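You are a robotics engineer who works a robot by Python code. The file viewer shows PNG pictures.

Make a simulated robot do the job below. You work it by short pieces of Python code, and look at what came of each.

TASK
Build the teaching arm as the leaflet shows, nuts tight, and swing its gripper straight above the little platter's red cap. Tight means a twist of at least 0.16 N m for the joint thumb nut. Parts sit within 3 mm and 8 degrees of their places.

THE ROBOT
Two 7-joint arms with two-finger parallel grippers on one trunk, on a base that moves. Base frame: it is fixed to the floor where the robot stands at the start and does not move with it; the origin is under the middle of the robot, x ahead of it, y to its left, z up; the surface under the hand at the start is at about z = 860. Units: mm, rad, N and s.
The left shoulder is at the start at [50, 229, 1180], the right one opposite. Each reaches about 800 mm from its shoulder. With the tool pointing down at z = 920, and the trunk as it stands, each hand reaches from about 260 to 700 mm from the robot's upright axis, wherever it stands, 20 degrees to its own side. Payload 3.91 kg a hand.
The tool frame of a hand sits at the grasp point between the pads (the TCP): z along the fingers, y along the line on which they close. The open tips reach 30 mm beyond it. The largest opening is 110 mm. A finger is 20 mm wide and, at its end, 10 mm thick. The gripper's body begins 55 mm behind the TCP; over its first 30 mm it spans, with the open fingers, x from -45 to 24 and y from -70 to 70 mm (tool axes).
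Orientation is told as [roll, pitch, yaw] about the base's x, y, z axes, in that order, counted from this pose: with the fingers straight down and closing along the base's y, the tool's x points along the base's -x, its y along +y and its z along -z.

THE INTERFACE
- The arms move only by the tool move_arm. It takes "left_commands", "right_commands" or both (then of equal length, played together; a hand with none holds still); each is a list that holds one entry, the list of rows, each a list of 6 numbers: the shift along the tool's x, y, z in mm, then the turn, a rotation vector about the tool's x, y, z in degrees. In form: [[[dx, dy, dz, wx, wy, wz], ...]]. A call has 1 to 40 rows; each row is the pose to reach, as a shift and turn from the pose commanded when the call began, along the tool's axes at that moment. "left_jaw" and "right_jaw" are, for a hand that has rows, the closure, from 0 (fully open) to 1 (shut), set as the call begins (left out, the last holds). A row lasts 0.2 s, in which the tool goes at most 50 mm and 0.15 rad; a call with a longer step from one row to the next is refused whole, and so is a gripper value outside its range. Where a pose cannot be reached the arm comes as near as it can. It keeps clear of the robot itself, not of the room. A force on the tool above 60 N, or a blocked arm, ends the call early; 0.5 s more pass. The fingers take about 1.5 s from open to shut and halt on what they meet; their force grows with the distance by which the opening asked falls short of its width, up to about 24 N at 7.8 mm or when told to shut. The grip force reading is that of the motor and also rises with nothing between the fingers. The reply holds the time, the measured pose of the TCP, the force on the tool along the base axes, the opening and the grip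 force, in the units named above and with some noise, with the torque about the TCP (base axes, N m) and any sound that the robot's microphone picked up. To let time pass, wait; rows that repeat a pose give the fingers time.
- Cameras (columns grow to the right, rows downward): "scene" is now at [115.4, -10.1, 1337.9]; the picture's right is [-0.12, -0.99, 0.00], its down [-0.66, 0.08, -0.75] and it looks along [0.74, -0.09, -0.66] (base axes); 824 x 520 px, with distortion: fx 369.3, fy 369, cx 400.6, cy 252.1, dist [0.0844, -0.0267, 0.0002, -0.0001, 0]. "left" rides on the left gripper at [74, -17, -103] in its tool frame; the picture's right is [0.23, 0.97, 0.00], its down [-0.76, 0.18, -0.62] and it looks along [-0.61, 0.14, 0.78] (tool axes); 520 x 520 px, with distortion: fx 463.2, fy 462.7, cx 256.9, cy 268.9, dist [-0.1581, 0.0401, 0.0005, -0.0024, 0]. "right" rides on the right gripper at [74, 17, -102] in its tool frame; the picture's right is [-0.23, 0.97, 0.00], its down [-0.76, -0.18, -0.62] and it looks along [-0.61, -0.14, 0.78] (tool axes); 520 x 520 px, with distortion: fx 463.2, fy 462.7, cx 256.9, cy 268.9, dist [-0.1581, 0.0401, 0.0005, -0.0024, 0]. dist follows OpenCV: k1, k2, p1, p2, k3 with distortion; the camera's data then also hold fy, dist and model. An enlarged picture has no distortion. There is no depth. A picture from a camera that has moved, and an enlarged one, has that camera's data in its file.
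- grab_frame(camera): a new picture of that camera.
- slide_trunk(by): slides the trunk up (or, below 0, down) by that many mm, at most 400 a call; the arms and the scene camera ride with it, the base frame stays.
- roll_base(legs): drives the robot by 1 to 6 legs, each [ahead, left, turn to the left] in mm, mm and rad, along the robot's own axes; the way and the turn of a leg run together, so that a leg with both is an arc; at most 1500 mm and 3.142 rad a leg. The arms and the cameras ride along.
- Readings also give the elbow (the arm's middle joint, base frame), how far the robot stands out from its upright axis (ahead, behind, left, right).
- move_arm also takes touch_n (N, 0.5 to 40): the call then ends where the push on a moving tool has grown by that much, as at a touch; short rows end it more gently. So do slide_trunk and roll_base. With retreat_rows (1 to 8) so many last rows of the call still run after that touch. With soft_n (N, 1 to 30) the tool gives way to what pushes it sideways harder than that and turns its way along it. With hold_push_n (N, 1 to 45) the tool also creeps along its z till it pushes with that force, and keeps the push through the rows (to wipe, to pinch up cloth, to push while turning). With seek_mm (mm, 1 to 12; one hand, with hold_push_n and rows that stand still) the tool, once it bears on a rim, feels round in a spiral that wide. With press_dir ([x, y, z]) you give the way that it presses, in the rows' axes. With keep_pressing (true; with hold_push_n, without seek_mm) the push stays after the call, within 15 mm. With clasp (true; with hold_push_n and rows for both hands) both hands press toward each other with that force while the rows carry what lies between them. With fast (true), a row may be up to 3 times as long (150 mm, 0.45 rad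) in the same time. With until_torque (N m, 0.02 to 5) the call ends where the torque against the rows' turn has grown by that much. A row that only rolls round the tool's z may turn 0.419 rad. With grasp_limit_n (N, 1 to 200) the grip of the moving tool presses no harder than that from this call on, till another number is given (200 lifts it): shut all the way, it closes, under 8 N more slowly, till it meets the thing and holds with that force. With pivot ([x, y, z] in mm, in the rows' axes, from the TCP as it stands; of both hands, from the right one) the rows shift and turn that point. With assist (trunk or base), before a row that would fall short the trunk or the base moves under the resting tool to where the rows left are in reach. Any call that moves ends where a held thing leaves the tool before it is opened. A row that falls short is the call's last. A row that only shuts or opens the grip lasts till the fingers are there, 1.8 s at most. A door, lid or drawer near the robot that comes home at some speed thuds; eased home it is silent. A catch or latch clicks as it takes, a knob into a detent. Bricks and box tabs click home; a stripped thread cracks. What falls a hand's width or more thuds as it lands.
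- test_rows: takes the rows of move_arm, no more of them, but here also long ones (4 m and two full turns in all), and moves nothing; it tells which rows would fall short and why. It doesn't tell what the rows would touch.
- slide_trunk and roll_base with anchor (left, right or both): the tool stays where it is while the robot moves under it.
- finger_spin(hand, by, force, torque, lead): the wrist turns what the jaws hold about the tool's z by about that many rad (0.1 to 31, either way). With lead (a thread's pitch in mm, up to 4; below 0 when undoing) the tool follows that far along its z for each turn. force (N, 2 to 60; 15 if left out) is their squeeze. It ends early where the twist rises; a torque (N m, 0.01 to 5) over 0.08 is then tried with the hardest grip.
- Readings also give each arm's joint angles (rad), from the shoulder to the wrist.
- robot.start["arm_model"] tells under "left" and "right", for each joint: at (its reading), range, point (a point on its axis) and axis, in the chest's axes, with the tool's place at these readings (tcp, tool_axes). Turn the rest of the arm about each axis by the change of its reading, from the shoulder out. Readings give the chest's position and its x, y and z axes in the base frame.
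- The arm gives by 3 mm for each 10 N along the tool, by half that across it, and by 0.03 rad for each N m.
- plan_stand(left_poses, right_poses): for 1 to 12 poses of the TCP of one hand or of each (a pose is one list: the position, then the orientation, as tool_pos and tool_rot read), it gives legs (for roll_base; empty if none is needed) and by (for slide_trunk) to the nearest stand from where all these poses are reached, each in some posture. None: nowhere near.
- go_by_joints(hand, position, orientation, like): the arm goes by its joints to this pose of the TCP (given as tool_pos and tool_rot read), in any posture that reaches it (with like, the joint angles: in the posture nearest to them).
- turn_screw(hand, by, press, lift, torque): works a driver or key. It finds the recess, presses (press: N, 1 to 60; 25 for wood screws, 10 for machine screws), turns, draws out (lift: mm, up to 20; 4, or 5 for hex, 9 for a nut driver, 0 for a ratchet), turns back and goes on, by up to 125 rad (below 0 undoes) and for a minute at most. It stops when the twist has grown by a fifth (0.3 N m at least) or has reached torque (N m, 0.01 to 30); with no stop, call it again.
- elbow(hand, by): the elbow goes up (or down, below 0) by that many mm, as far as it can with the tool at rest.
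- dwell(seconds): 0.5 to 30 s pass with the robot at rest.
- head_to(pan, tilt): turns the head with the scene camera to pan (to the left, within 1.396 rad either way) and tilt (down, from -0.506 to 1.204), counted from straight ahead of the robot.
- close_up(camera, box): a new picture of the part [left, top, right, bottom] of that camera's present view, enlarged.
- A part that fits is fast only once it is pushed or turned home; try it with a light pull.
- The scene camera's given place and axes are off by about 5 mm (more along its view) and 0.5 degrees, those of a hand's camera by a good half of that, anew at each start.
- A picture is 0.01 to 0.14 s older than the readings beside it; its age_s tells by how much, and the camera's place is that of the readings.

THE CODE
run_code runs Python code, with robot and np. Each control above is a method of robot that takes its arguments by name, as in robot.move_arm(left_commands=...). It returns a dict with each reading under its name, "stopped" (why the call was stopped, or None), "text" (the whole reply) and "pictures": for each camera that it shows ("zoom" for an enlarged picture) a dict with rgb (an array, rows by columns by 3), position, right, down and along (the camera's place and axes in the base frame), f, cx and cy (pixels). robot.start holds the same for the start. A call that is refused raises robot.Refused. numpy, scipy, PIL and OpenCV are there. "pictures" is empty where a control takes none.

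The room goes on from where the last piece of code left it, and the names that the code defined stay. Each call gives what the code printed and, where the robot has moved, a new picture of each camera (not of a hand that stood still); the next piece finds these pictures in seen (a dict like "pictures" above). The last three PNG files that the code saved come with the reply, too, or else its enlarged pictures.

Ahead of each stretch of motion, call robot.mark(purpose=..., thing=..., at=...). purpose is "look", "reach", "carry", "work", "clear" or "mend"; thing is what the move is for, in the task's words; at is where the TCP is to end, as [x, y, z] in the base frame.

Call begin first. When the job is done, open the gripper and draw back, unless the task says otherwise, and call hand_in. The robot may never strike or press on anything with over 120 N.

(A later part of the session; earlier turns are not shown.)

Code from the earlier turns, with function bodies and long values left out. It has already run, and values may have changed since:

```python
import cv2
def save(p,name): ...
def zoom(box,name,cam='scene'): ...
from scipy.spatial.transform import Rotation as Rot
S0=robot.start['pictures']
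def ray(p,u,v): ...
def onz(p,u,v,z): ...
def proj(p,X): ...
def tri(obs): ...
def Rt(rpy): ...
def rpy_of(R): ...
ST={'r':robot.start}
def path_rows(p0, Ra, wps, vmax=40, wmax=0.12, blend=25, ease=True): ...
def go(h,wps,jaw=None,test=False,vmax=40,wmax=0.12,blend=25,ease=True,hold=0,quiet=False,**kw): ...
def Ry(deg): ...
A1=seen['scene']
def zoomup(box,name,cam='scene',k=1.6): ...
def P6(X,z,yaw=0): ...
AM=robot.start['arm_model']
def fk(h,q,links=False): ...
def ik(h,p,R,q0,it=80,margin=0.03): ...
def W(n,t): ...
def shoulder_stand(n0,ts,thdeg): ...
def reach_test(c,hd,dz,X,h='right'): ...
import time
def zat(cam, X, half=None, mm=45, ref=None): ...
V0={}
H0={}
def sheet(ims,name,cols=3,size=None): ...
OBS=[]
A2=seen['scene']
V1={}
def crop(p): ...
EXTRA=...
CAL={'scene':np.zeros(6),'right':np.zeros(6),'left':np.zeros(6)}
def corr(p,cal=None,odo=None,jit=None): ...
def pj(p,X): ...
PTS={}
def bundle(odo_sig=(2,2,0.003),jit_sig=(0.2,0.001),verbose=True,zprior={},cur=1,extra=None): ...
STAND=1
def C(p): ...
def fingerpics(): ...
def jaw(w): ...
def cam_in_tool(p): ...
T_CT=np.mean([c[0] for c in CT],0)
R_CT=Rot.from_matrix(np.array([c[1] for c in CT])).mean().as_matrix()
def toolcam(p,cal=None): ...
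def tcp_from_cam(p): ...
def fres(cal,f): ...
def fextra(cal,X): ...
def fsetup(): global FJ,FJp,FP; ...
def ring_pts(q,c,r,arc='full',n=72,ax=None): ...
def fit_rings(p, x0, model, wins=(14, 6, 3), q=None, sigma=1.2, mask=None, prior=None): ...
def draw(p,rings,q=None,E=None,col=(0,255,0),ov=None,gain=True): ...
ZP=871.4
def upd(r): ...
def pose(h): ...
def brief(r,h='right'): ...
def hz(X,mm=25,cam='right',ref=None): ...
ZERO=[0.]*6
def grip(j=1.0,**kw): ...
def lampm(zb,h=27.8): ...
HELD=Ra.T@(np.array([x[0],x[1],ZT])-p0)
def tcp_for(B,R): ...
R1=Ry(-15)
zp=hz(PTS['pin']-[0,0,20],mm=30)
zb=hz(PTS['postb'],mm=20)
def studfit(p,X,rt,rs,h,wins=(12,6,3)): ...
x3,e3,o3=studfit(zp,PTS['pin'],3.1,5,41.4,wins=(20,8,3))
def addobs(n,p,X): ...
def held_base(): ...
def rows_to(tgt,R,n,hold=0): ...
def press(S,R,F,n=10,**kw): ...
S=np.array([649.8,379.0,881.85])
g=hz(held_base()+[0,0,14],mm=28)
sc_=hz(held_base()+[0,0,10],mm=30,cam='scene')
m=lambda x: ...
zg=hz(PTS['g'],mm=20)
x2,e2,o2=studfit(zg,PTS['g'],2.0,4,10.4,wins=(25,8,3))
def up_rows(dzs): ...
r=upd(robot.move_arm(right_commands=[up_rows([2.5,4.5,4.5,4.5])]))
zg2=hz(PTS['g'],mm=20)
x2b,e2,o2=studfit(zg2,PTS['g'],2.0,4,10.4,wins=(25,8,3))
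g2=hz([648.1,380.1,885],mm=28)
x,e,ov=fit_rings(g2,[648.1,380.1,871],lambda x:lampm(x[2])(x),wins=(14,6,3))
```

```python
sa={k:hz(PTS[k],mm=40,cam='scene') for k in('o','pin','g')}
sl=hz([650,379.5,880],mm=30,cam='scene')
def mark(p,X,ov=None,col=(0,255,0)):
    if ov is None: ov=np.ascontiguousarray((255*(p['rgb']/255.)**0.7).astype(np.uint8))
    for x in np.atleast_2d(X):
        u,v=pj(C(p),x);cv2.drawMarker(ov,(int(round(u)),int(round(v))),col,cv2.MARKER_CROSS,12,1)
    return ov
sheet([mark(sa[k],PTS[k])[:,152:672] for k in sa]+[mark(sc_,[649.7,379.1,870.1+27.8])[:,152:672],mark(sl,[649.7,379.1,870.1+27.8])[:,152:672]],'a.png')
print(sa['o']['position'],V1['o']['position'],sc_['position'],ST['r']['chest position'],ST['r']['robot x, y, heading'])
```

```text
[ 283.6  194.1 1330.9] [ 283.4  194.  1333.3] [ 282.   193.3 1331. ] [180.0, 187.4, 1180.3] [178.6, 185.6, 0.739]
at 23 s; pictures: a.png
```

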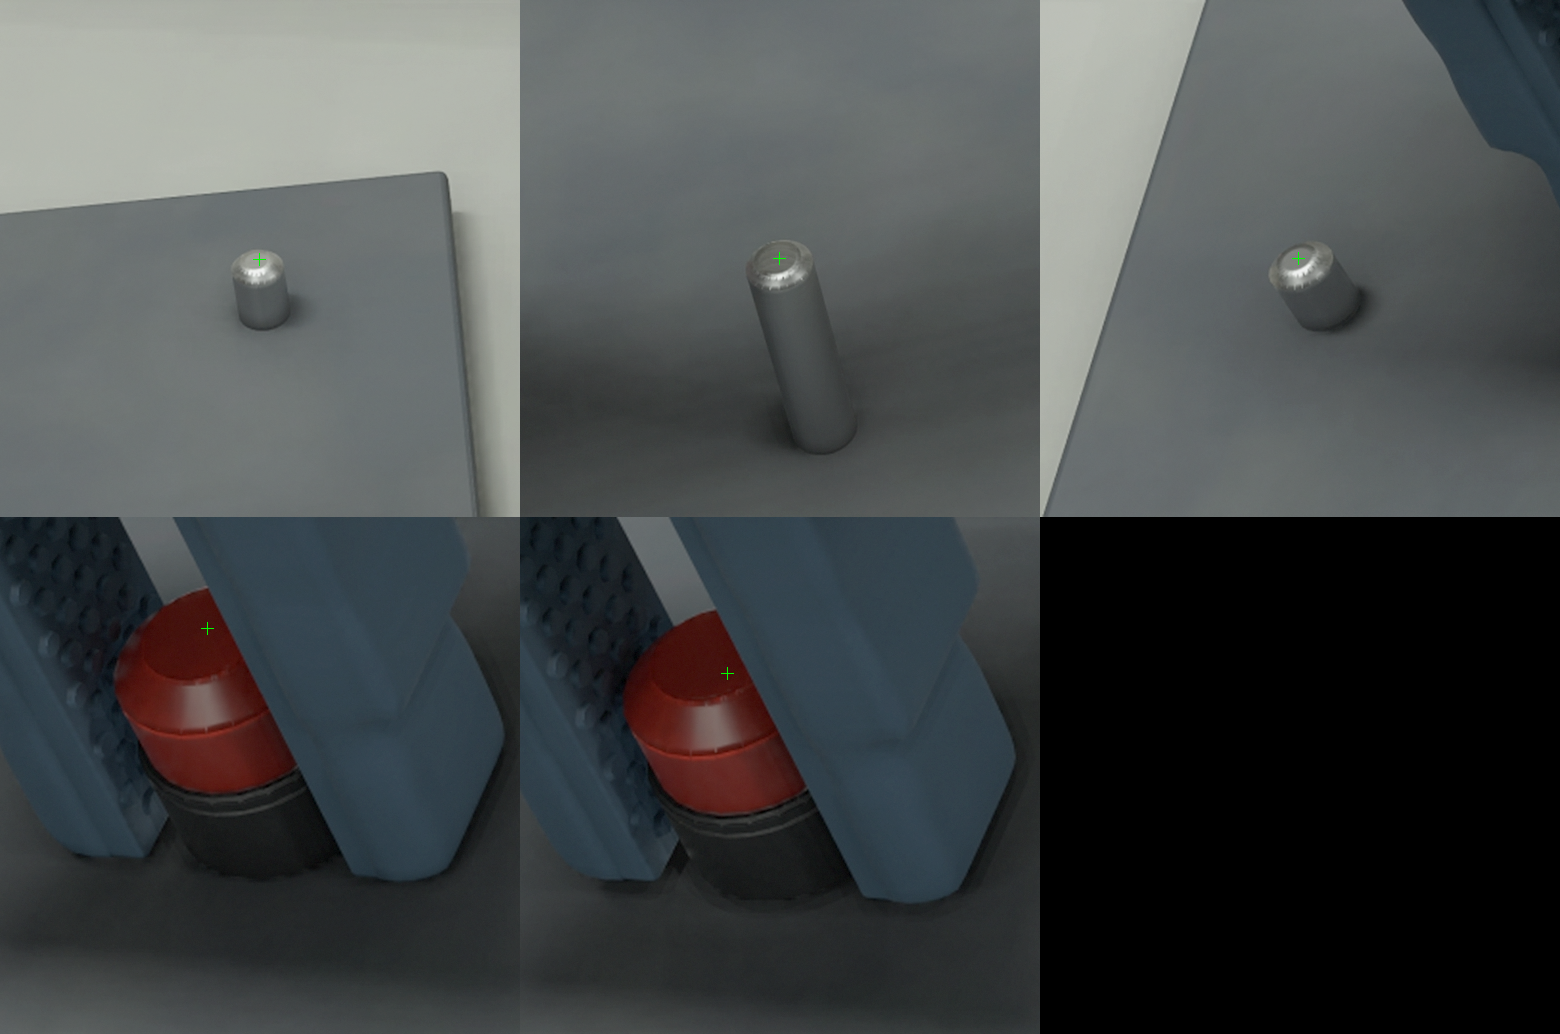

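```python
def Rc_of(p):
    Rc=np.array([p['right'],p['down'],p['along']],float).T;U,_,Vt=np.linalg.svd(Rc);return U@Vt
ref=V1['o']
for nm,p in [('t6',V1['o']),('t6b',A2),('t20.5',sc_),('t22.8',sl),('seen',seen['scene'])]:
    print(nm,p['position'],Rot.from_matrix(Rc_of(p)@Rc_of(ref).T).as_rotvec()*1000,p['age_s'])
print(S0['scene']['position'],A1['position'],Rot.from_matrix(Rc_of(A1)@Rc_of(S0['scene']).T).as_rotvec()*1000)
print(ST['r']['text'])
```

```text
t6 [ 283.4  194.  1333.3] [0. 0. 0.] 0.048
t6b [ 283.4  194.  1333.3] [0. 0. 0.] 0.048
t20.5 [ 282.   193.3 1331. ] [ 0.71 -1.27 -0.13] 0.025
t22.8 [ 283.6  194.1 1330.9] [-0.1   0.22 -0.17] 0.035
seen [ 283.6  194.1 1330.9] [-0.1   0.22 -0.17] 0.035
[ 115.4  -10.1 1337.9] [ 115.4  -10.1 1339.8] [0. 0. 0.]
time: 22.8
left_tool_pos: [165.3, 753.4, 1178.9]
left_tool_rot: [0.001, -0.001, 0.738]
left_force: [-0.6, -0.3, -0.2]
left_mean force: [-0.11, -0.15, -0.14]
left_wrist_torque: [-0.02, 0.0, 0.0]
left_width: 110.0
left_grasp_force: 0.1
left_joint angles: [2.309, 1.344, -1.806, 1.751, -1.311, 2.014, -2.695]
left_elbow: [-83.6, 658.5, 1238.1]
right_tool_pos: [650.4, 379.9, 902.5]
right_tool_rot: [-0.004, 0.008, -0.263]
right_force: [0.5, 0.2, 0.5]
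right_mean force: [-0.22, 0.58, -2.37]
right_wrist_torque: [0.0, 0.01, 0.01]
right_width: 20.6
right_grasp_force: 24.6
right_joint angles: [1.339, 0.693, -1.522, 1.663, -1.752, 1.487, -1.166]
right_elbow: [674.1, 81.3, 1121.0]
right joints allow a turn about the tool's z of: [4.189, -1.745]
trunk travel left (down, up): [-402.0, 101.0]
robot x, y, heading: [178.6, 185.6, 0.739]
stands out: [539.0, 295.0, 587.0, 475.0]
chest position: [180.0, 187.4, 1180.3]
chest axes: [[0.7399, 0.6727, -0.0002], [-0.6727, 0.7399, 0.0], [0.0002, 0.0001, 1.0]]
head pan, tilt: [-0.901, 0.801]
heard: pop
at 23 s; pictures: none, as the robot has not moved
```

```python
OBS.pop()  # the view under load is not used for the fit
s=bundle(extra=fextra,verbose=False,jit_sig=(0.5,0.001));print(CAL['right'],{k:PTS[k] for k in('r','g','o','pinb','postb')})
robot.mark(purpose='mend',thing='red lamp',at=pose('right')[0].tolist())
r=grip(jaw(28))
g3=hz([649.7,379.1,885],mm=28)
save(g3,'a.png')
sl2=hz([650,379.5,880],mm=30,cam='scene')
sheet([draw(g3,lampm(870.5)([650.6,379])),mark(sl2,[649.7,379.1,870.1+27.8])[:,152:672]],'a.png')
```

```text
[ 0.09 -3.58  3.48 -0.   -0.    0.  ] {'r': array([649.96, 378.86, 881.73]), 'g': array([651.22, 438.68, 881.75]), 'o': array([776.17, 226.25, 881.74]), 'pinb': array([652.16, 274.32, 871.01]), 'postb': array([754.81, 401.37, 871.02])}
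t 23.4 pos [650.73 379.79 902.18] rpy° [ -0.14   0.28 -15.09] F [0.3, 0.5, -0.3] T [-0.03, 0.02, 0.03] w 27.8 g 0.0
at 23 s; pictures: scene, right, a.png
```

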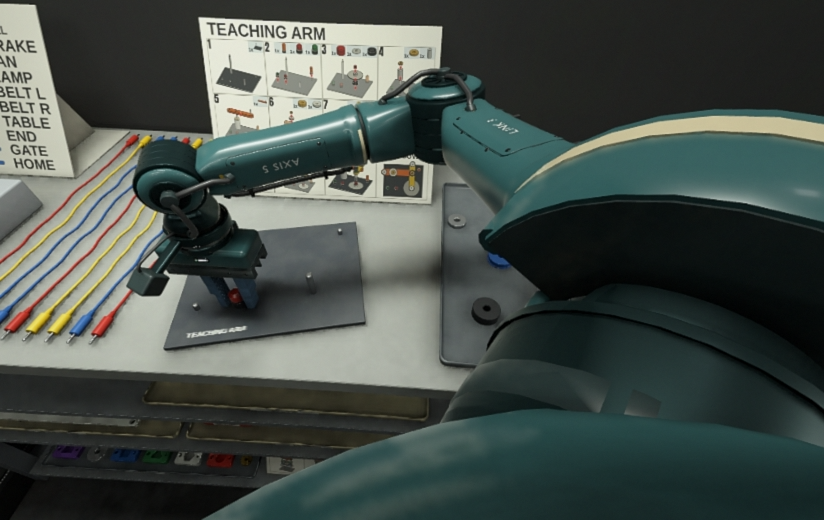

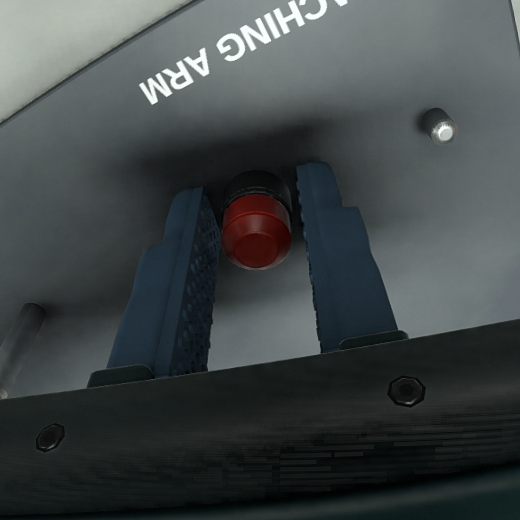

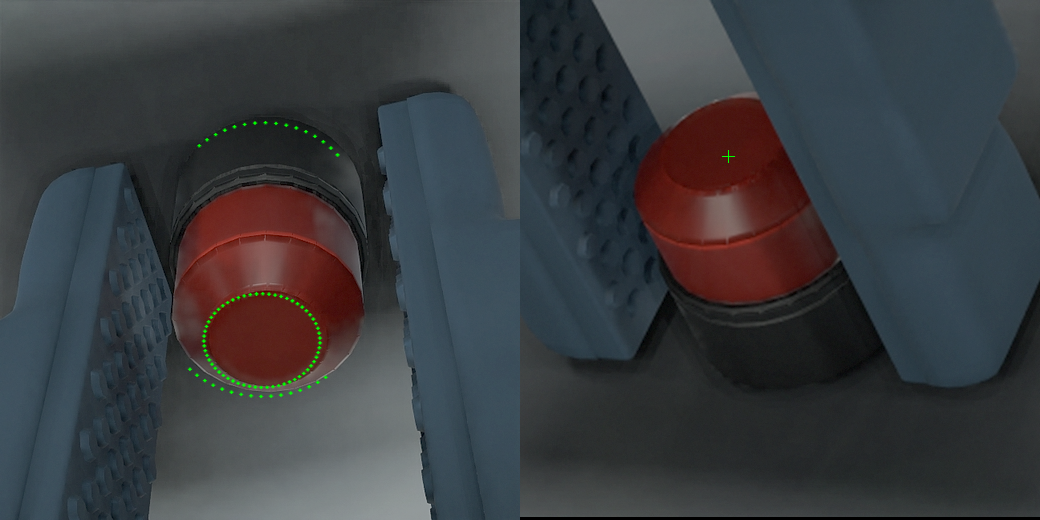

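```python
def upd(r,settle=0.35):
    if 'right_tool_pos' in r:
        ST['r']=r
        if settle: time.sleep(settle)
        pic=robot.grab_frame(camera='right')['pictures']['right']
        pic['cam']='right';pic['stand']=STAND;ST['pic']=pic
    return r
def brief(r,h='right'):
    p,R=pose('right')
    print(f"t {r['time']} pos",p,'(read',r['right_tool_pos'],') rpy°',np.degrees(rpy_of(R)),'F',r['right_force'],'mean',r.get('right_mean force'),'T',r['right_wrist_torque'],'w',r['right_width'],'g',r['right_grasp_force'])
    if r.get('stopped'): print('STOPPED',r['stopped'])
    known=('time','left_','right_','left joints','right joints','trunk travel','robot x','stands out','chest ','head pan')
    for l in r['text'].split('\n'):
        if l and not l.startswith(known): print('  >',l)
r=upd(robot.move_arm(right_commands=[up_rows([3.0])]));brief(r)
r=grip()
g=hz([650.3,379.1,885],mm=28)
x,e,ov=fit_rings(g,[650.3,379.2,872],lambda x:lampm(x[2])(x),wins=(14,6,3));print(x,e)
p0,Ra=pose('right');HELD=Ra.T@(x-p0);print(HELD)
r=upd(robot.move_arm(right_commands=[up_rows([4,10,12,10,7])]));brief(r);print(held_base())
robot.mark(purpose='work',thing='red lamp',at=p0.tolist())
r=upd(robot.move_arm(right_commands=[[ZERO]*7],hold_push_n=12));brief(r);print(held_base())
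g=hz([650.3,379.1,885],mm=28)
x,e,ov2=fit_rings(g,[649.5,379.5,871],lambda x:lampm(x[2])(x),wins=(14,6,3));print(x,e)
p0,Ra=pose('right');print(Ra.T@(x-p0))
sheet([ov,ov2],'a.png')
```

```text
t 23.9 pos [650.93 379.74 906.14] (read [651.0, 377.9, 905.6] ) rpy° [ -0.2    0.33 -15.06] F [-0.4, 0.0, -0.3] mean None T [0.0, 0.02, 0.02] w 27.8 g 0.0
t 24.7 pos [651.1  380.24 906.32] (read [651.2, 378.4, 905.8] ) rpy° [ -0.2    0.35 -15.07] F [-0.3, -0.2, 0.0] mean [0.33, 0.48, -0.14] T [0.01, 0.01, 0.01] w 20.8 g 23.6
[649.73 380.73 873.54] 0.4500781155280786
[ 1.26  0.24 32.79]
t 26.2 pos [650.53 378.8  912.21] (read [651.6, 378.8, 911.4] ) rpy° [ -0.08   0.33 -15.01] F [0.8, 0.4, 0.5] mean None T [-0.02, -0.02, 0.02] w 20.8 g 23.9
[649.18 379.36 879.43]
t 27.7 pos [649.93 380.57 906.04] (read [650.6, 380.1, 903.6] ) rpy° [  0.19   0.23 -15.16] F [-0.2, 0.7, 11.4] mean [0.1, -0.18, 8.09] T [-0.03, -0.01, 0.0] w 20.8 g 24.2
  > heard: snap
[648.67 381.27 873.26]
[648.73 381.21 873.2 ] 0.5181205855482709
[ 1.19  0.19 32.85]
at 28 s; pictures: scene, right, a.png
```

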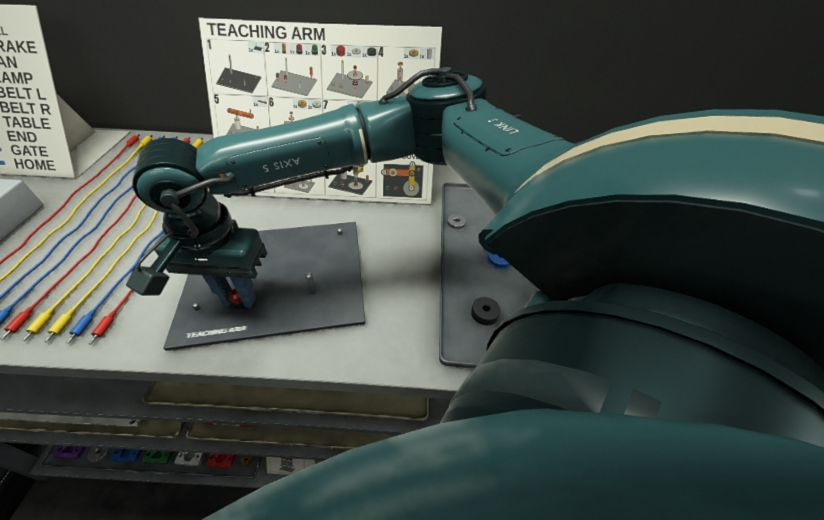

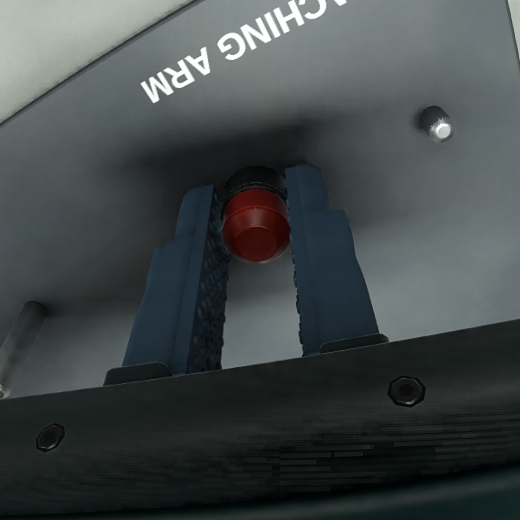

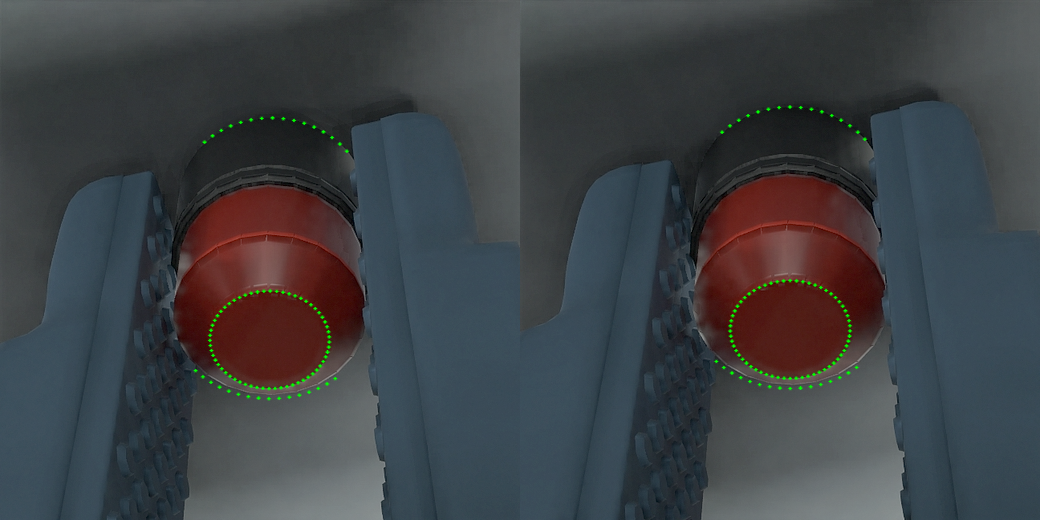

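```python
for i in range(3):
    q=robot.grab_frame(camera='right');print(list(q.keys())[:6],q.get('right_tool_pos'),q.get('right_force'),tcp_from_cam(q['pictures']['right'])[0],q['pictures']['right']['age_s'],q.get('time'))
def fkw(r):
    t,R=fk('right',r['right_joint angles']);A=np.array(r['chest axes']).T
    return np.array(r['chest position'])+A@t
print(fkw(ST['r']))
zg2=hz(PTS['g'],mm=20);x2b,e2,o2=studfit(zg2,PTS['g'],2.0,4,10.4,wins=(25,8,3));print('g',x2b,e2)
r=upd(robot.move_arm(right_commands=[up_rows([3,5.2,5.2,5.2,5.2])]));brief(r);print(fkw(r))
zg2=hz(PTS['g'],mm=20);x2b,e2,o2=studfit(zg2,PTS['g'],2.0,4,10.4,wins=(25,8,3));print('g',x2b,e2)
```

```text
['stopped', 'text', 'taken', 'pictures'] None None [649.93 380.57 906.04] 0.028 None
['stopped', 'text', 'taken', 'pictures'] None None [649.93 380.57 906.04] 0.028 None
['stopped', 'text', 'taken', 'pictures'] None None [649.93 380.57 906.04] 0.028 None
[651.16 379.33 905.12]
g [651.33 440.7 ] 0.8775675119113209
t 28.8 pos [650.   380.53 906.07] (read [650.7, 380.1, 903.6] ) rpy° [  0.15   0.3  -15.15] F [0.6, 3.2, 3.1] mean [0.67, 2.23, 2.06] T [0.09, 0.0, 0.02] w 20.8 g 23.4
[650.84 379.39 905.73]
g [651.37 440.69] 0.8355338999636883
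at 29 s; pictures: scene, 224_zoom.png, 227_zoom.png
```

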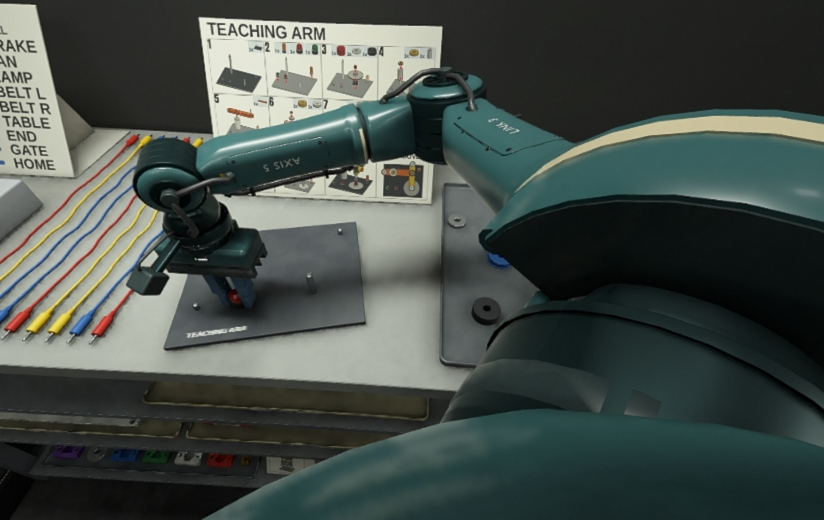

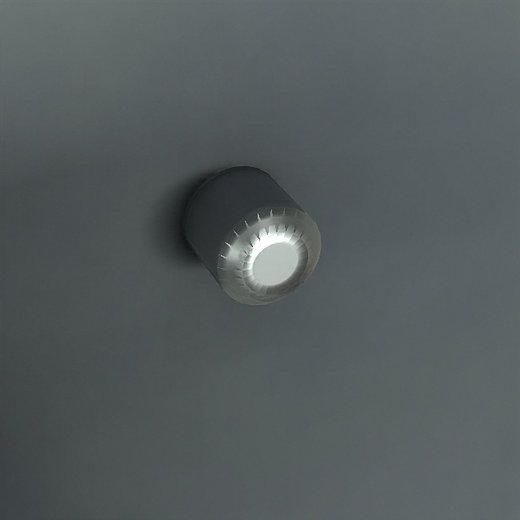

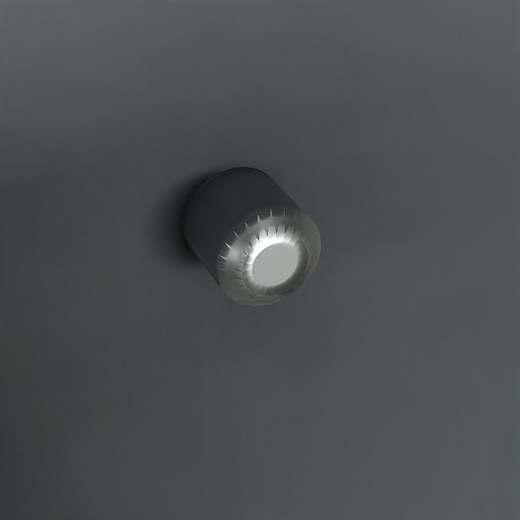

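```python
def fuse(r,pic):
    pc,Rc=tcp_from_cam(pic);pr=np.array(r['right_tool_pos'],float);Rr=Rt(r['right_tool_rot'])
    return (pc+pr)/2,Rot.from_matrix(np.array([Rc,Rr])).mean().as_matrix()
def setcam(pic,p,R):
    Rc=R@R_CT;pic['raw']=pic['position'];pic.update(position=p+R@T_CT,right=Rc[:,0],down=Rc[:,1],along=Rc[:,2]);return pic
def upd(r,settle=0.3):
    if 'right_tool_pos' in r:
        ST['r']=r
        if settle: time.sleep(settle)
        pic=robot.grab_frame(camera='right')['pictures']['right']
        pic['cam']='right';pic['stand']=STAND;ST['pose']=fuse(r,pic);ST['pic']=setcam(pic,*ST['pose'])
    return r
def pose(h):
    if h=='right': return ST['pose'][0].copy(),ST['pose'][1].copy()
    r=ST['r'];return np.array(r[h+'_tool_pos'],float),Rt(r[h+'_tool_rot'])
def hz(X,mm=25,cam='right'):
    ref=C(ST['pic']) if cam=='right' else C(dict(robot.grab_frame(camera=cam)['pictures'][cam],cam=cam,stand=STAND))
    z=zat(cam,X,mm=mm,ref=ref);z['stand']=STAND
    if cam=='right': z['tool']=pose('right')+(ST['r']['right_width'],);setcam(z,*ST['pose'])
    return z
upd(ST['r'],0)
r=upd(robot.move_arm(right_commands=[up_rows([1.9,1.9,1.9,1.9])]));brief(r)
```

```text
t 29.7 pos [650.99 379.68 904.57] (read [650.7, 380.1, 903.6] ) rpy° [  0.04   0.45 -15.1 ] F [-2.0, 4.4, -3.1] mean [-0.71, 3.97, -3.87] T [0.17, -0.05, 0.0] w 20.8 g 23.6
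at 30 s; pictures: scene
```

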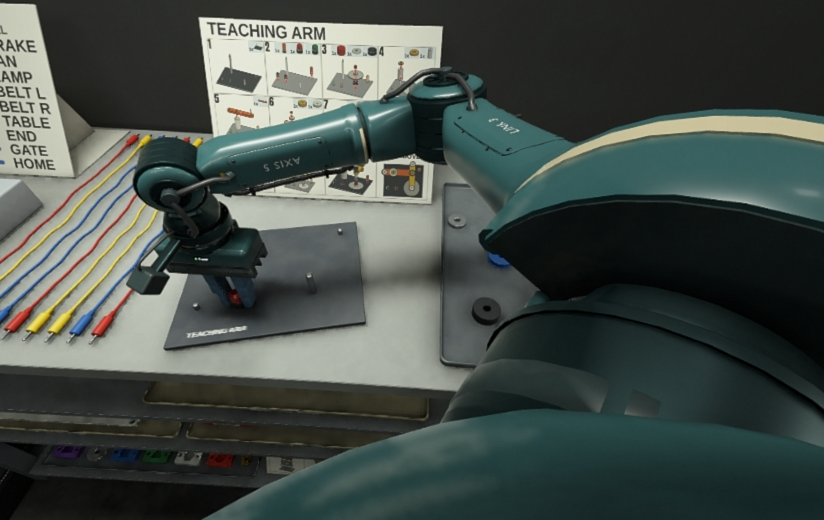

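```python
ZP=871.0;ZT=865.0
def prior(n,z):
    p,u,v=EXTRA[n];return onz(C(p),u,v,z)
G=prior('greenlamp',ZT+27.8);print(G)
robot.mark(purpose='clear',thing='red lamp',at=[651,379,965])
r=grip(jaw(44))
p0,Ra=pose('right');R1=Ry(-50)
robot.mark(purpose='reach',thing='green lamp',at=[G[0],G[1],ZT+34])
r=go('right',[(p0+[0,0,68],Ra),([G[0]-5,G[1]+45,972],Ry(-47)),([G[0],G[1],945],R1)],blend=35,vmax=42,hold=1)
g=hz(G-[0,0,12],mm=25)
x,e,ov=fit_rings(g,G[:2],lampm(ZT),wins=(25,12,6,3));print(x,e)
sl2=hz([650,379.5,885],mm=30,cam='scene')
sheet([ov,mark(sl2,[650,379,ZP+27.8])[:,152:672]],'a.png')
```

```text
[737.   -57.23 892.8 ]
t 30.9 pos [650.99 379.59 904.56] (read [650.7, 380.0, 903.6] ) rpy° [  0.05   0.45 -15.11] F [-0.7, 0.0, 0.5] mean [-0.13, 0.5, -0.11] T [0.0, 0.0, -0.01] w 43.9 g 0.1
t 34.5 pos [737.32 -58.29 947.2 ] (read [737.0, -59.0, 947.6] ) rpy° [ -0.09  -0.36 -49.75] F [0.1, 0.4, 0.4] mean None T [0.01, -0.01, 0.03] w 43.9 g 0.1
[736.7  -57.15] 1.5515402002638519
at 35 s; pictures: scene, right, a.png
```

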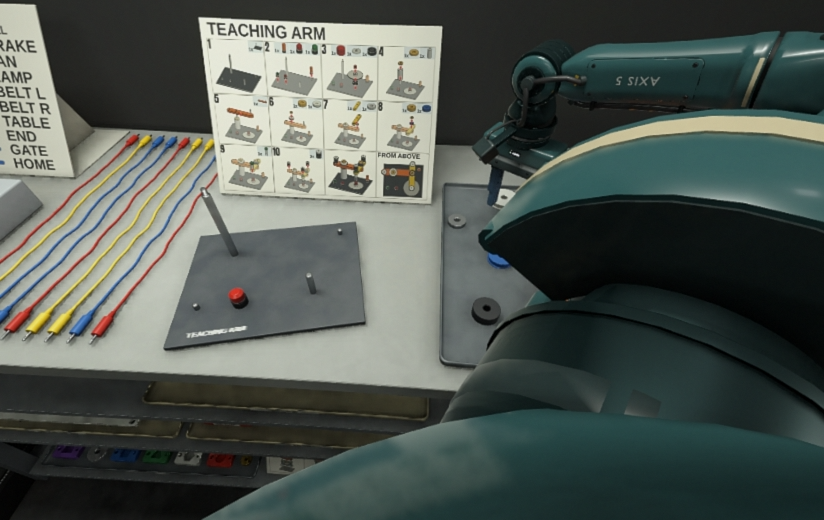

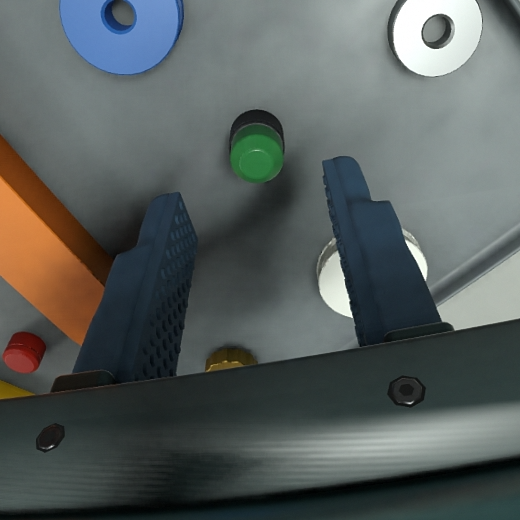

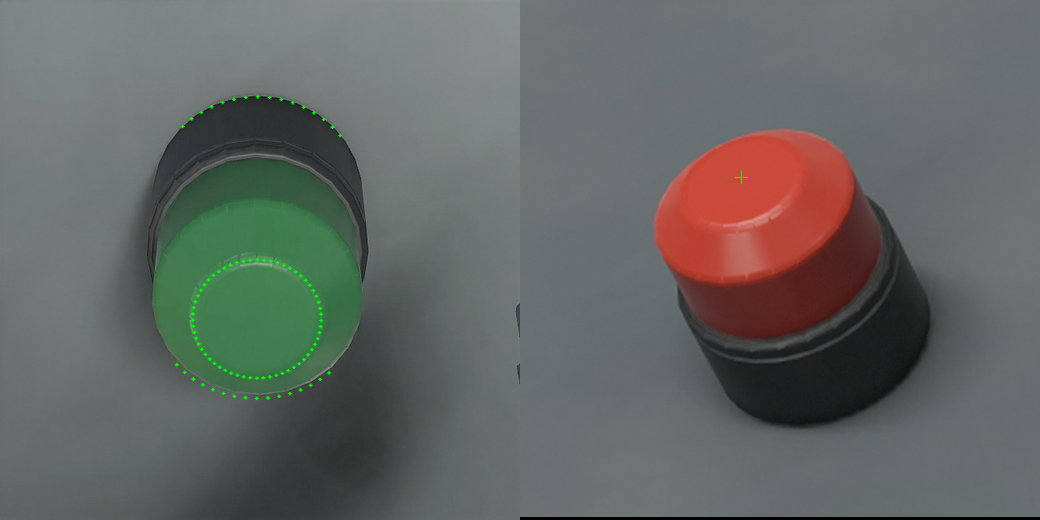

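```python
def down_grip(xy,z,R,thing,vmax=22,j=1.0,**kw):
    tgt=np.array([xy[0],xy[1],z]);p0,Ra=pose('right')
    robot.mark(purpose='reach',thing=thing,at=tgt.tolist())
    go('right',[(tgt+[0,0,0.6*(p0[2]-z)],R),(tgt,R)],vmax=vmax,quiet=True)
    if ST['r'].get('stopped'): brief(ST['r']);raise RuntimeError('stopped')
    return grip(j,**kw)
def lampm(zb,h=27.8): return lambda x:[([x[0],x[1],zb+h],5.9,'full'),([x[0],x[1],zb+h-3.9],9.9,(130,230)),([x[0],x[1],zb+0.8],10.9,(-50,50))]
def set_held(B):
    global HELD
    p0,Ra=pose('right');HELD=Ra.T@(np.array(B,float)-p0);print('held',HELD)
down_grip(x,ZT+34.5,R1,'green lamp')
g=hz([x[0],x[1],880],mm=28)
x,e,ov=fit_rings(g,x,lampm(ZT),wins=(14,6,3));print(x,e);set_held([*x,ZT])
S=PTS['g'];R1=Ry(-10);p0,Ra=pose('right')
hov=tcp_for(S+[0,0,35],R1)
robot.mark(purpose='carry',thing='green lamp',at=tcp_for([S[0],S[1],ZP],R1).tolist())
r=go('right',[(p0+[0,0,68],Ra),([650,250,975],Ry(-22)),([hov[0],hov[1]-40,970],Ry(-12)),(hov,R1)],blend=40,vmax=42,hold=1)
zg=hz(PTS['g'],mm=20);x2,e2,o2=studfit(zg,PTS['g'],2.0,4,10.6,wins=(25,8,3));print('g',x2,e2)
sheet([ov,o2],'a.png')
```

```text
t 36.7 pos [736.4  -56.19 898.13] (read [736.7, -56.1, 897.9] ) rpy° [  0.36  -0.09 -50.28] F [0.2, 0.1, 0.0] mean [0.08, -0.08, 0.09] T [0.01, -0.01, -0.01] w 21.2 g 24.3
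[737.03 -56.21] 0.587455840183496
held [-0.36  0.27 33.13]
t 40.3 pos [651.24 438.89 951.96] (read [651.2, 438.4, 952.1] ) rpy° [-0.16  0.6  -9.67] F [0.5, 0.2, -0.1] mean None T [0.01, 0.01, 0.03] w 21.2 g 24.2
g [652.37 440.27] 1.6422266019054512
at 40 s; pictures: scene, right, a.png
```

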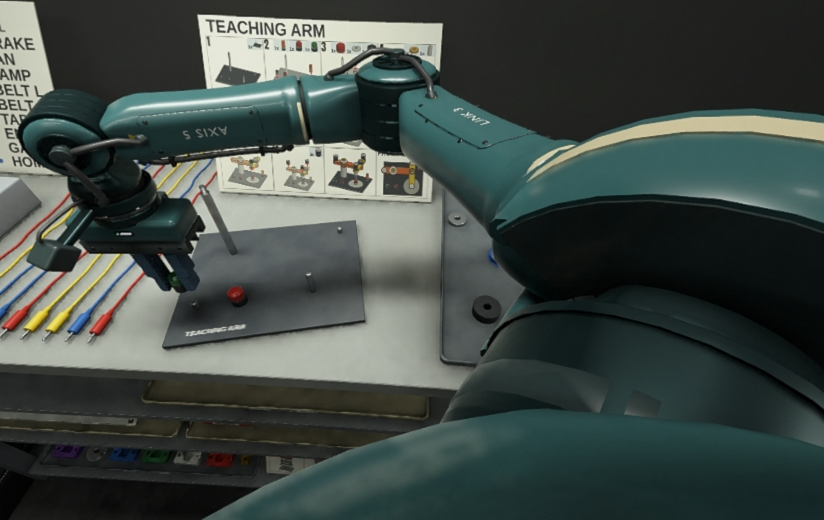

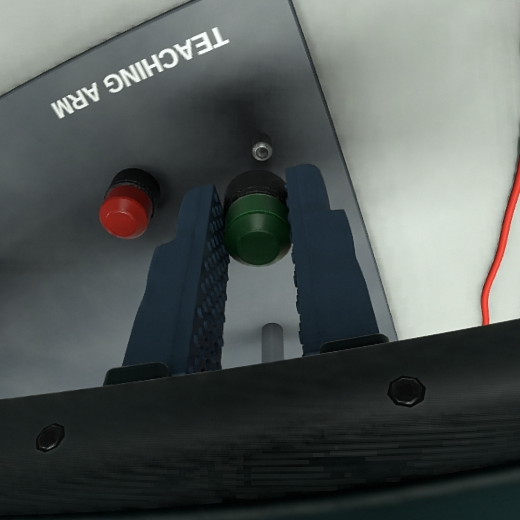

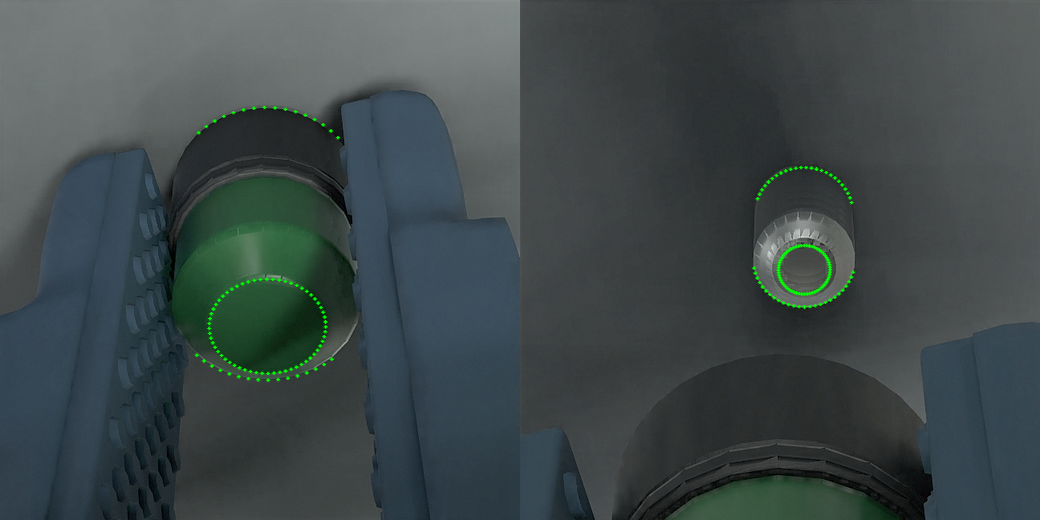

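```python
def lower_to(S,R,gap=2.0,vmax=18,**kw):
    S=np.array(S,float);h=held_base()[2]-S[2]
    return go('right',[(tcp_for(S+[0,0,gap+0.45*(h-gap)],R),R),(tcp_for(S+[0,0,gap],R),R)],vmax=vmax,**kw)
def push(F=12,n=8,**kw):
    r=upd(robot.move_arm(right_commands=[[ZERO]*n],hold_push_n=F,**kw));brief(r);print('part base',held_base());return r
def pull(d=6.4):
    r=upd(robot.move_arm(right_commands=[up_rows([d*0.65,d,d,d,d])]));brief(r);return r
lower_to([*x2,PTS['g'][2]],R1)
robot.mark(purpose='work',thing='green lamp',at=tcp_for([*x2,ZP],R1).tolist())
r=push(12,9)
if 'snap' in r['text']: r=pull()
```

```text
t 41.6 pos [650.62 439.09 917.74] (read [650.1, 439.2, 917.7] ) rpy° [ -0.11  -0.29 -10.19] F [-0.1, -0.2, -0.5] mean None T [0.01, 0.0, 0.03] w 21.2 g 23.6
t 43.5 pos [650.3  439.59 904.94] (read [649.6, 439.1, 905.4] ) rpy° [  0.32  -0.13 -10.07] F [-2.5, -0.1, 12.0] mean [-1.73, 1.1, 6.12] T [0.0, 0.03, -0.02] w 21.2 g 24.7
  > heard: snap
part base [650.82 439.96 871.81]
t 44.6 pos [650.14 439.3  905.15] (read [649.6, 439.2, 905.4] ) rpy° [ 0.16 -0.02 -9.99] F [-3.4, 0.1, 0.9] mean [-3.2, 0.31, 1.06] T [0.06, 0.08, -0.01] w 21.2 g 23.8
at 45 s; pictures: scene, right
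```

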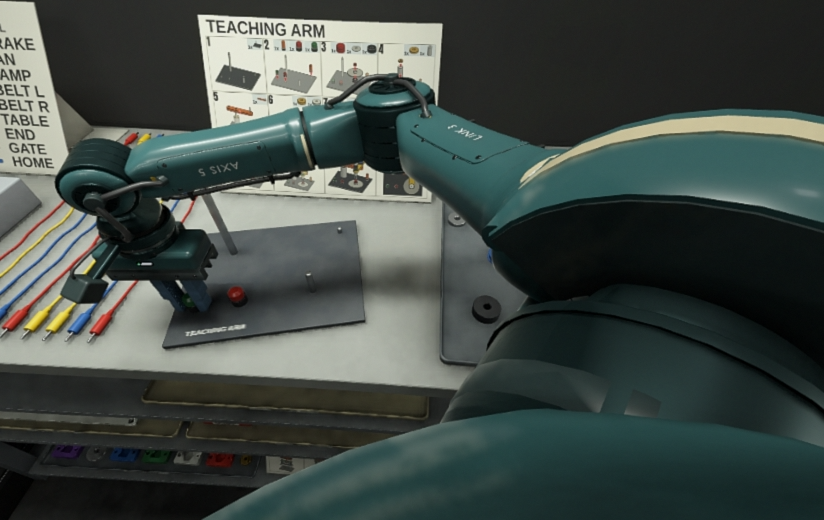

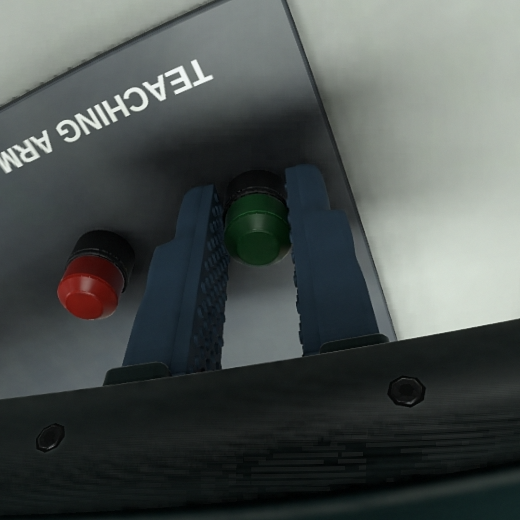

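```python
def pull_on(target=-2.0):
    for i in range(3):
        f=ST['r']['right_mean force'][2]
        if f<-0.9 or 'pop' in ST['r']['text']:break
        d=(f-target)/2.6
        r=upd(robot.move_arm(right_commands=[up_rows([d,d,d])]));brief(r)
    return 'pop' not in ST['r']['text']
ok=pull_on()
O=onz(C(V0['orlamp']),257+152,312,ZT+0.5);o_,d_=ray(C(H0['orlamp']),268,369)
t=((O[:2]-o_[:2])@d_[:2])/(d_[:2]@d_[:2]);print(O,o_+t*d_)
if ok:
    robot.mark(purpose='clear',thing='green lamp',at=[651,439,970])
    r=grip(jaw(44))
    p0,Ra=pose('right');R1=Ry(-70)
    robot.mark(purpose='reach',thing='orange lamp',at=[O[0],O[1],ZT+35])
    r=go('right',[(p0+[0,0,72],Ra),([670,100,985],Ry(-40)),([O[0]+10,O[1]+45,985],Ry(-66)),([O[0],O[1],962],R1)],blend=45,vmax=44,hold=1)
    g=hz(O+[0,0,25],mm=28)
    x,e,ov=fit_rings(g,[O[0],O[1],48],lambda x:lampm(ZT,x[2])(x),wins=(25,12,6,3));print(x,e)
    sheet([ov],'a.png')
```

```text
t 45.3 pos [650.12 439.23 905.16] (read [649.6, 439.1, 905.4] ) rpy° [  0.18  -0.03 -10.06] F [-2.8, 2.6, 0.9] mean [-2.68, 2.53, 0.17] T [0.04, 0.01, 0.0] w 21.2 g 23.9
t 46.0 pos [650.09 439.21 905.15] (read [649.6, 439.1, 905.4] ) rpy° [ 0.17 -0.02 -9.99] F [-2.2, 4.3, -3.1] mean [-2.48, 3.75, -2.87] T [0.1, 0.05, -0.02] w 21.2 g 23.7
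[ 591.94 -206.86  865.5 ] [ 591.99 -206.53  913.43]
t 47.2 pos [650.1  439.32 905.07] (read [649.6, 439.2, 905.3] ) rpy° [  0.12  -0.03 -10.06] F [1.1, -0.3, -0.2] mean [0.42, 0.09, 0.38] T [-0.02, 0.04, -0.01] w 44.1 g 0.1
t 51.6 pos [ 601.41 -175.04  978.52] (read [601.4, -175.7, 978.3] ) rpy° [  0.11   0.05 -67.18] F [-0.4, 0.4, 0.5] mean None T [-0.01, 0.04, 0.0] w 44.1 g 0.1
  > right hand out of reach, approached as far as the arm can: row 18 (row 18: joint 2 at its end (1 is at the shoulder); short by 25.0 mm and 0.035 rad)
[ 591.33 -206.67   49.83] 0.5883501185365478
at 52 s; pictures: scene, right, a.png
```

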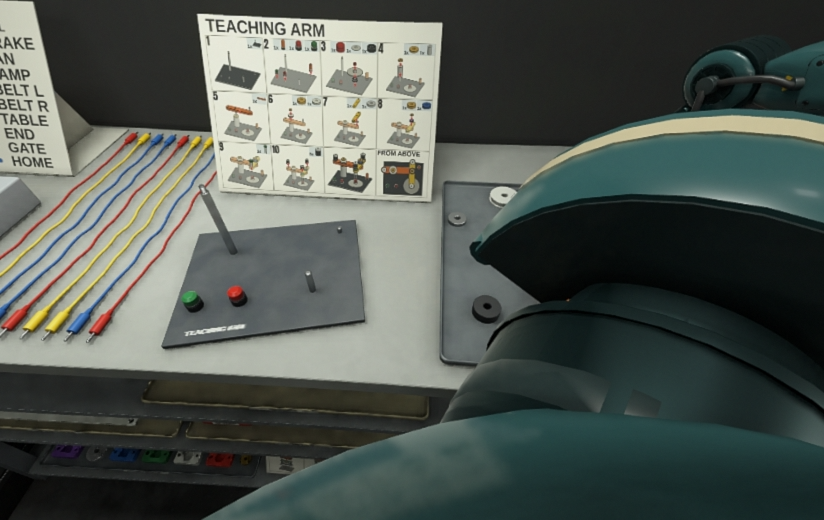

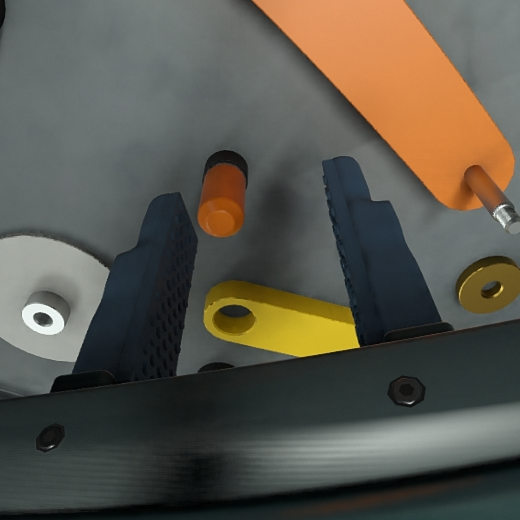

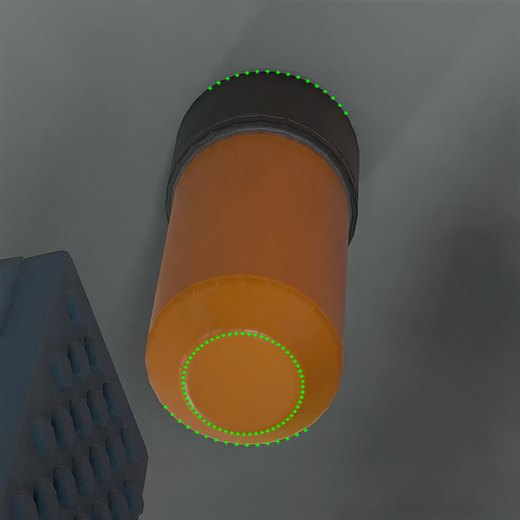

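```python
r=ST['r'];print(r['right_joint angles'],r['right_elbow'],r['chest position'])
O=x[:2].copy();HO=x[2]
go('right',[([O[0],O[1],950],R1),([O[0],O[1],ZT+35],R1)],test=True,vmax=22)
def to_chest(p,R,dz=0,r=None):
    r=r or ST['r'];A=np.array(r['chest axes']).T;c=np.array(r['chest position'])+[0,0,dz]
    return A.T@(np.array(p,float)-c),A.T@R
def swivel_scan(p,R,dz=0,n=60,seed=0):
    rng=np.random.default_rng(seed);rg=np.array(AM['right']['range']);pc,Rc=to_chest(p,R,dz);out=[]
    q0=np.array(ST['r']['right_joint angles'])
    for i in range(n):
        q,ok=ik('right',pc,Rc,np.clip(q0+rng.normal(0,0.7,7),rg[:,0],rg[:,1]),it=60,margin=0.02)
        if ok: out.append(np.r_[q,fk('right',q,True)[2][3][2],np.minimum(q-rg[:,0],rg[:,1]-q).min()])
    out=np.array(out);return out[np.argsort(out[:,7])] if len(out) else out
o=swivel_scan([O[0],O[1],ZT+35],R1);print(o[::3])
```

```text
[1.216, 2.564, -1.567, 2.154, -1.421, 1.248, -1.665] [322.8, -241.8, 1259.2] [179.0, 187.3, 1174.5]
7 every row is in reach
[[  1.43   2.55  -1.86   2.05  -1.64   1.18  -1.68  29.79   0.02]
 [  1.42   2.54  -1.86   2.05  -1.64   1.18  -1.68  30.88   0.02]
 [  1.42   2.54  -1.86   2.05  -1.63   1.18  -1.68  32.16   0.02]
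 [  1.4    2.54  -1.86   2.05  -1.62   1.16  -1.68  36.36   0.03]
 [  1.37   2.53  -1.86   2.05  -1.61   1.14  -1.68  42.04   0.03]
 [  1.37   2.53  -1.86   2.05  -1.61   1.13  -1.68  43.19   0.03]
 [  1.35   2.53  -1.86   2.05  -1.6    1.12  -1.68  47.55   0.04]
 [  1.34   2.52  -1.86   2.05  -1.6    1.11  -1.68  50.05   0.04]
 [  1.3    2.51  -1.86   2.05  -1.58   1.07  -1.68  59.03   0.05]
 [  1.21   2.49  -1.85   2.05  -1.53   0.99  -1.68  78.73   0.07]
 [  1.17   2.48  -1.85   2.05  -1.51   0.96  -1.68  86.69   0.08]
 [  1.13   2.48  -1.85   2.05  -1.49   0.93  -1.68  93.25   0.09]
 [  1.08   2.46  -1.84   2.05  -1.46   0.89  -1.69 103.54   0.1 ]
 [  1.01   2.45  -1.83   2.05  -1.42   0.83  -1.7  116.77   0.12]
 [  0.96   2.44  -1.83   2.05  -1.39   0.79  -1.71 124.49   0.13]
 [  0.76   2.4   -1.79   2.05  -1.25   0.63  -1.77 153.65   0.16]
 [  0.66   2.39  -1.77   2.05  -1.17   0.56  -1.82 165.5    0.18]
 [  0.46   2.36  -1.73   2.05  -0.95   0.43  -1.97 183.52   0.21]
 [  0.29   2.34  -1.69   2.05  -0.67   0.34  -2.2  193.1    0.22]
 [ -0.09   2.33  -1.58   2.05  -2.81  -0.29   0.07 197.58   0.05]]
at 52 s; pictures: scene
```

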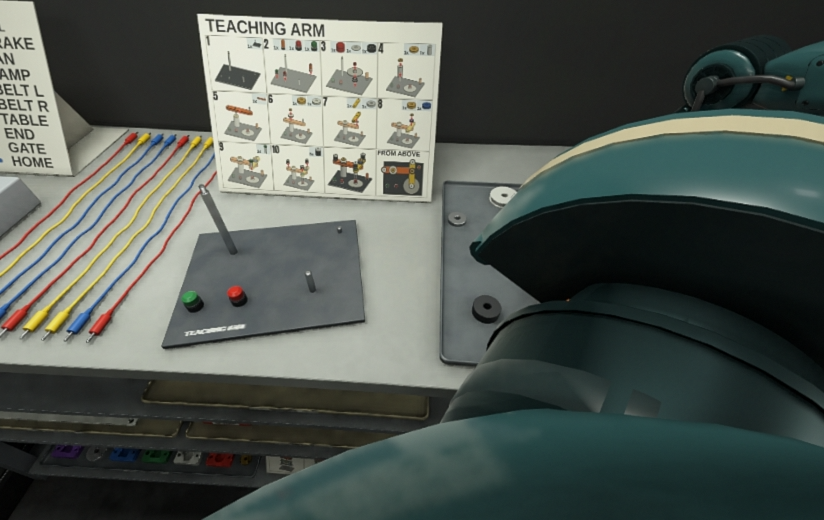

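```python
def go(h,wps,jaw=None,test=False,vmax=40,wmax=0.125,blend=25,ease=True,hold=0,quiet=False,force=False,**kw):
    p0,Ra=pose(h)
    rows=path_rows(p0,Ra,wps,vmax,wmax,blend,ease)
    rows+= [rows[-1]]*hold
    a={h+'_commands':[rows]}
    t=robot.test_rows(**a)
    if test: print(len(rows),t['text']); return 'every row is in reach' in t['text']
    if 'every row is in reach' not in t['text'] and not force: raise RuntimeError(f'{len(rows)} rows: '+t['text'])
    if jaw is not None: a[h+'_jaw']=float(jaw)
    r=upd(robot.move_arm(**a,**kw))
    if not quiet or 'out of reach' in r['text']: brief(r,h)
    return r
robot.mark(purpose='reach',thing='orange lamp',at=[O[0],O[1],ZT+35])
r=go('right',[([O[0],O[1],953],R1)],vmax=20);print(r['right_joint angles'])
g=hz([*O,ZT+25],mm=28)
x,e,ov=fit_rings(g,O,lampm(ZT,HO),wins=(25,12,6,3));print(x,e)
if np.linalg.norm(pose('right')[0]-[*O,953])<4:
    down_grip(x,ZT+35.5,R1,'orange lamp')
    g=hz([x[0],x[1],ZT+25],mm=30)
    x,e,ov2=fit_rings(g,x,lampm(ZT,HO),wins=(14,6,3));print(x,e);set_held([*x,ZT])
    sheet([ov,ov2],'a.png')
```

```text
t 53.0 pos [ 589.77 -207.85  952.42] (read [589.3, -208.5, 952.3] ) rpy° [ -0.23  -0.13 -70.32] F [0.0, -0.2, 0.2] mean None T [0.0, -0.01, 0.03] w 44.1 g 0.1
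[0.916, 2.555, -1.682, 2.087, -1.276, 0.906, -1.778]
[ 590.97 -207.12] 1.1255065447445114
t 55.1 pos [ 590.33 -206.21  901.92] (read [590.4, -207.0, 901.3] ) rpy° [ -0.15   0.12 -69.68] F [0.1, -0.9, 0.3] mean [-0.17, 0.08, -0.17] T [0.03, -0.03, 0.0] w 21.1 g 24.1
[ 590.64 -206.64] 0.4081547210318345
held [-0.59  0.24 36.92]
at 55 s; pictures: scene, right, a.png
```

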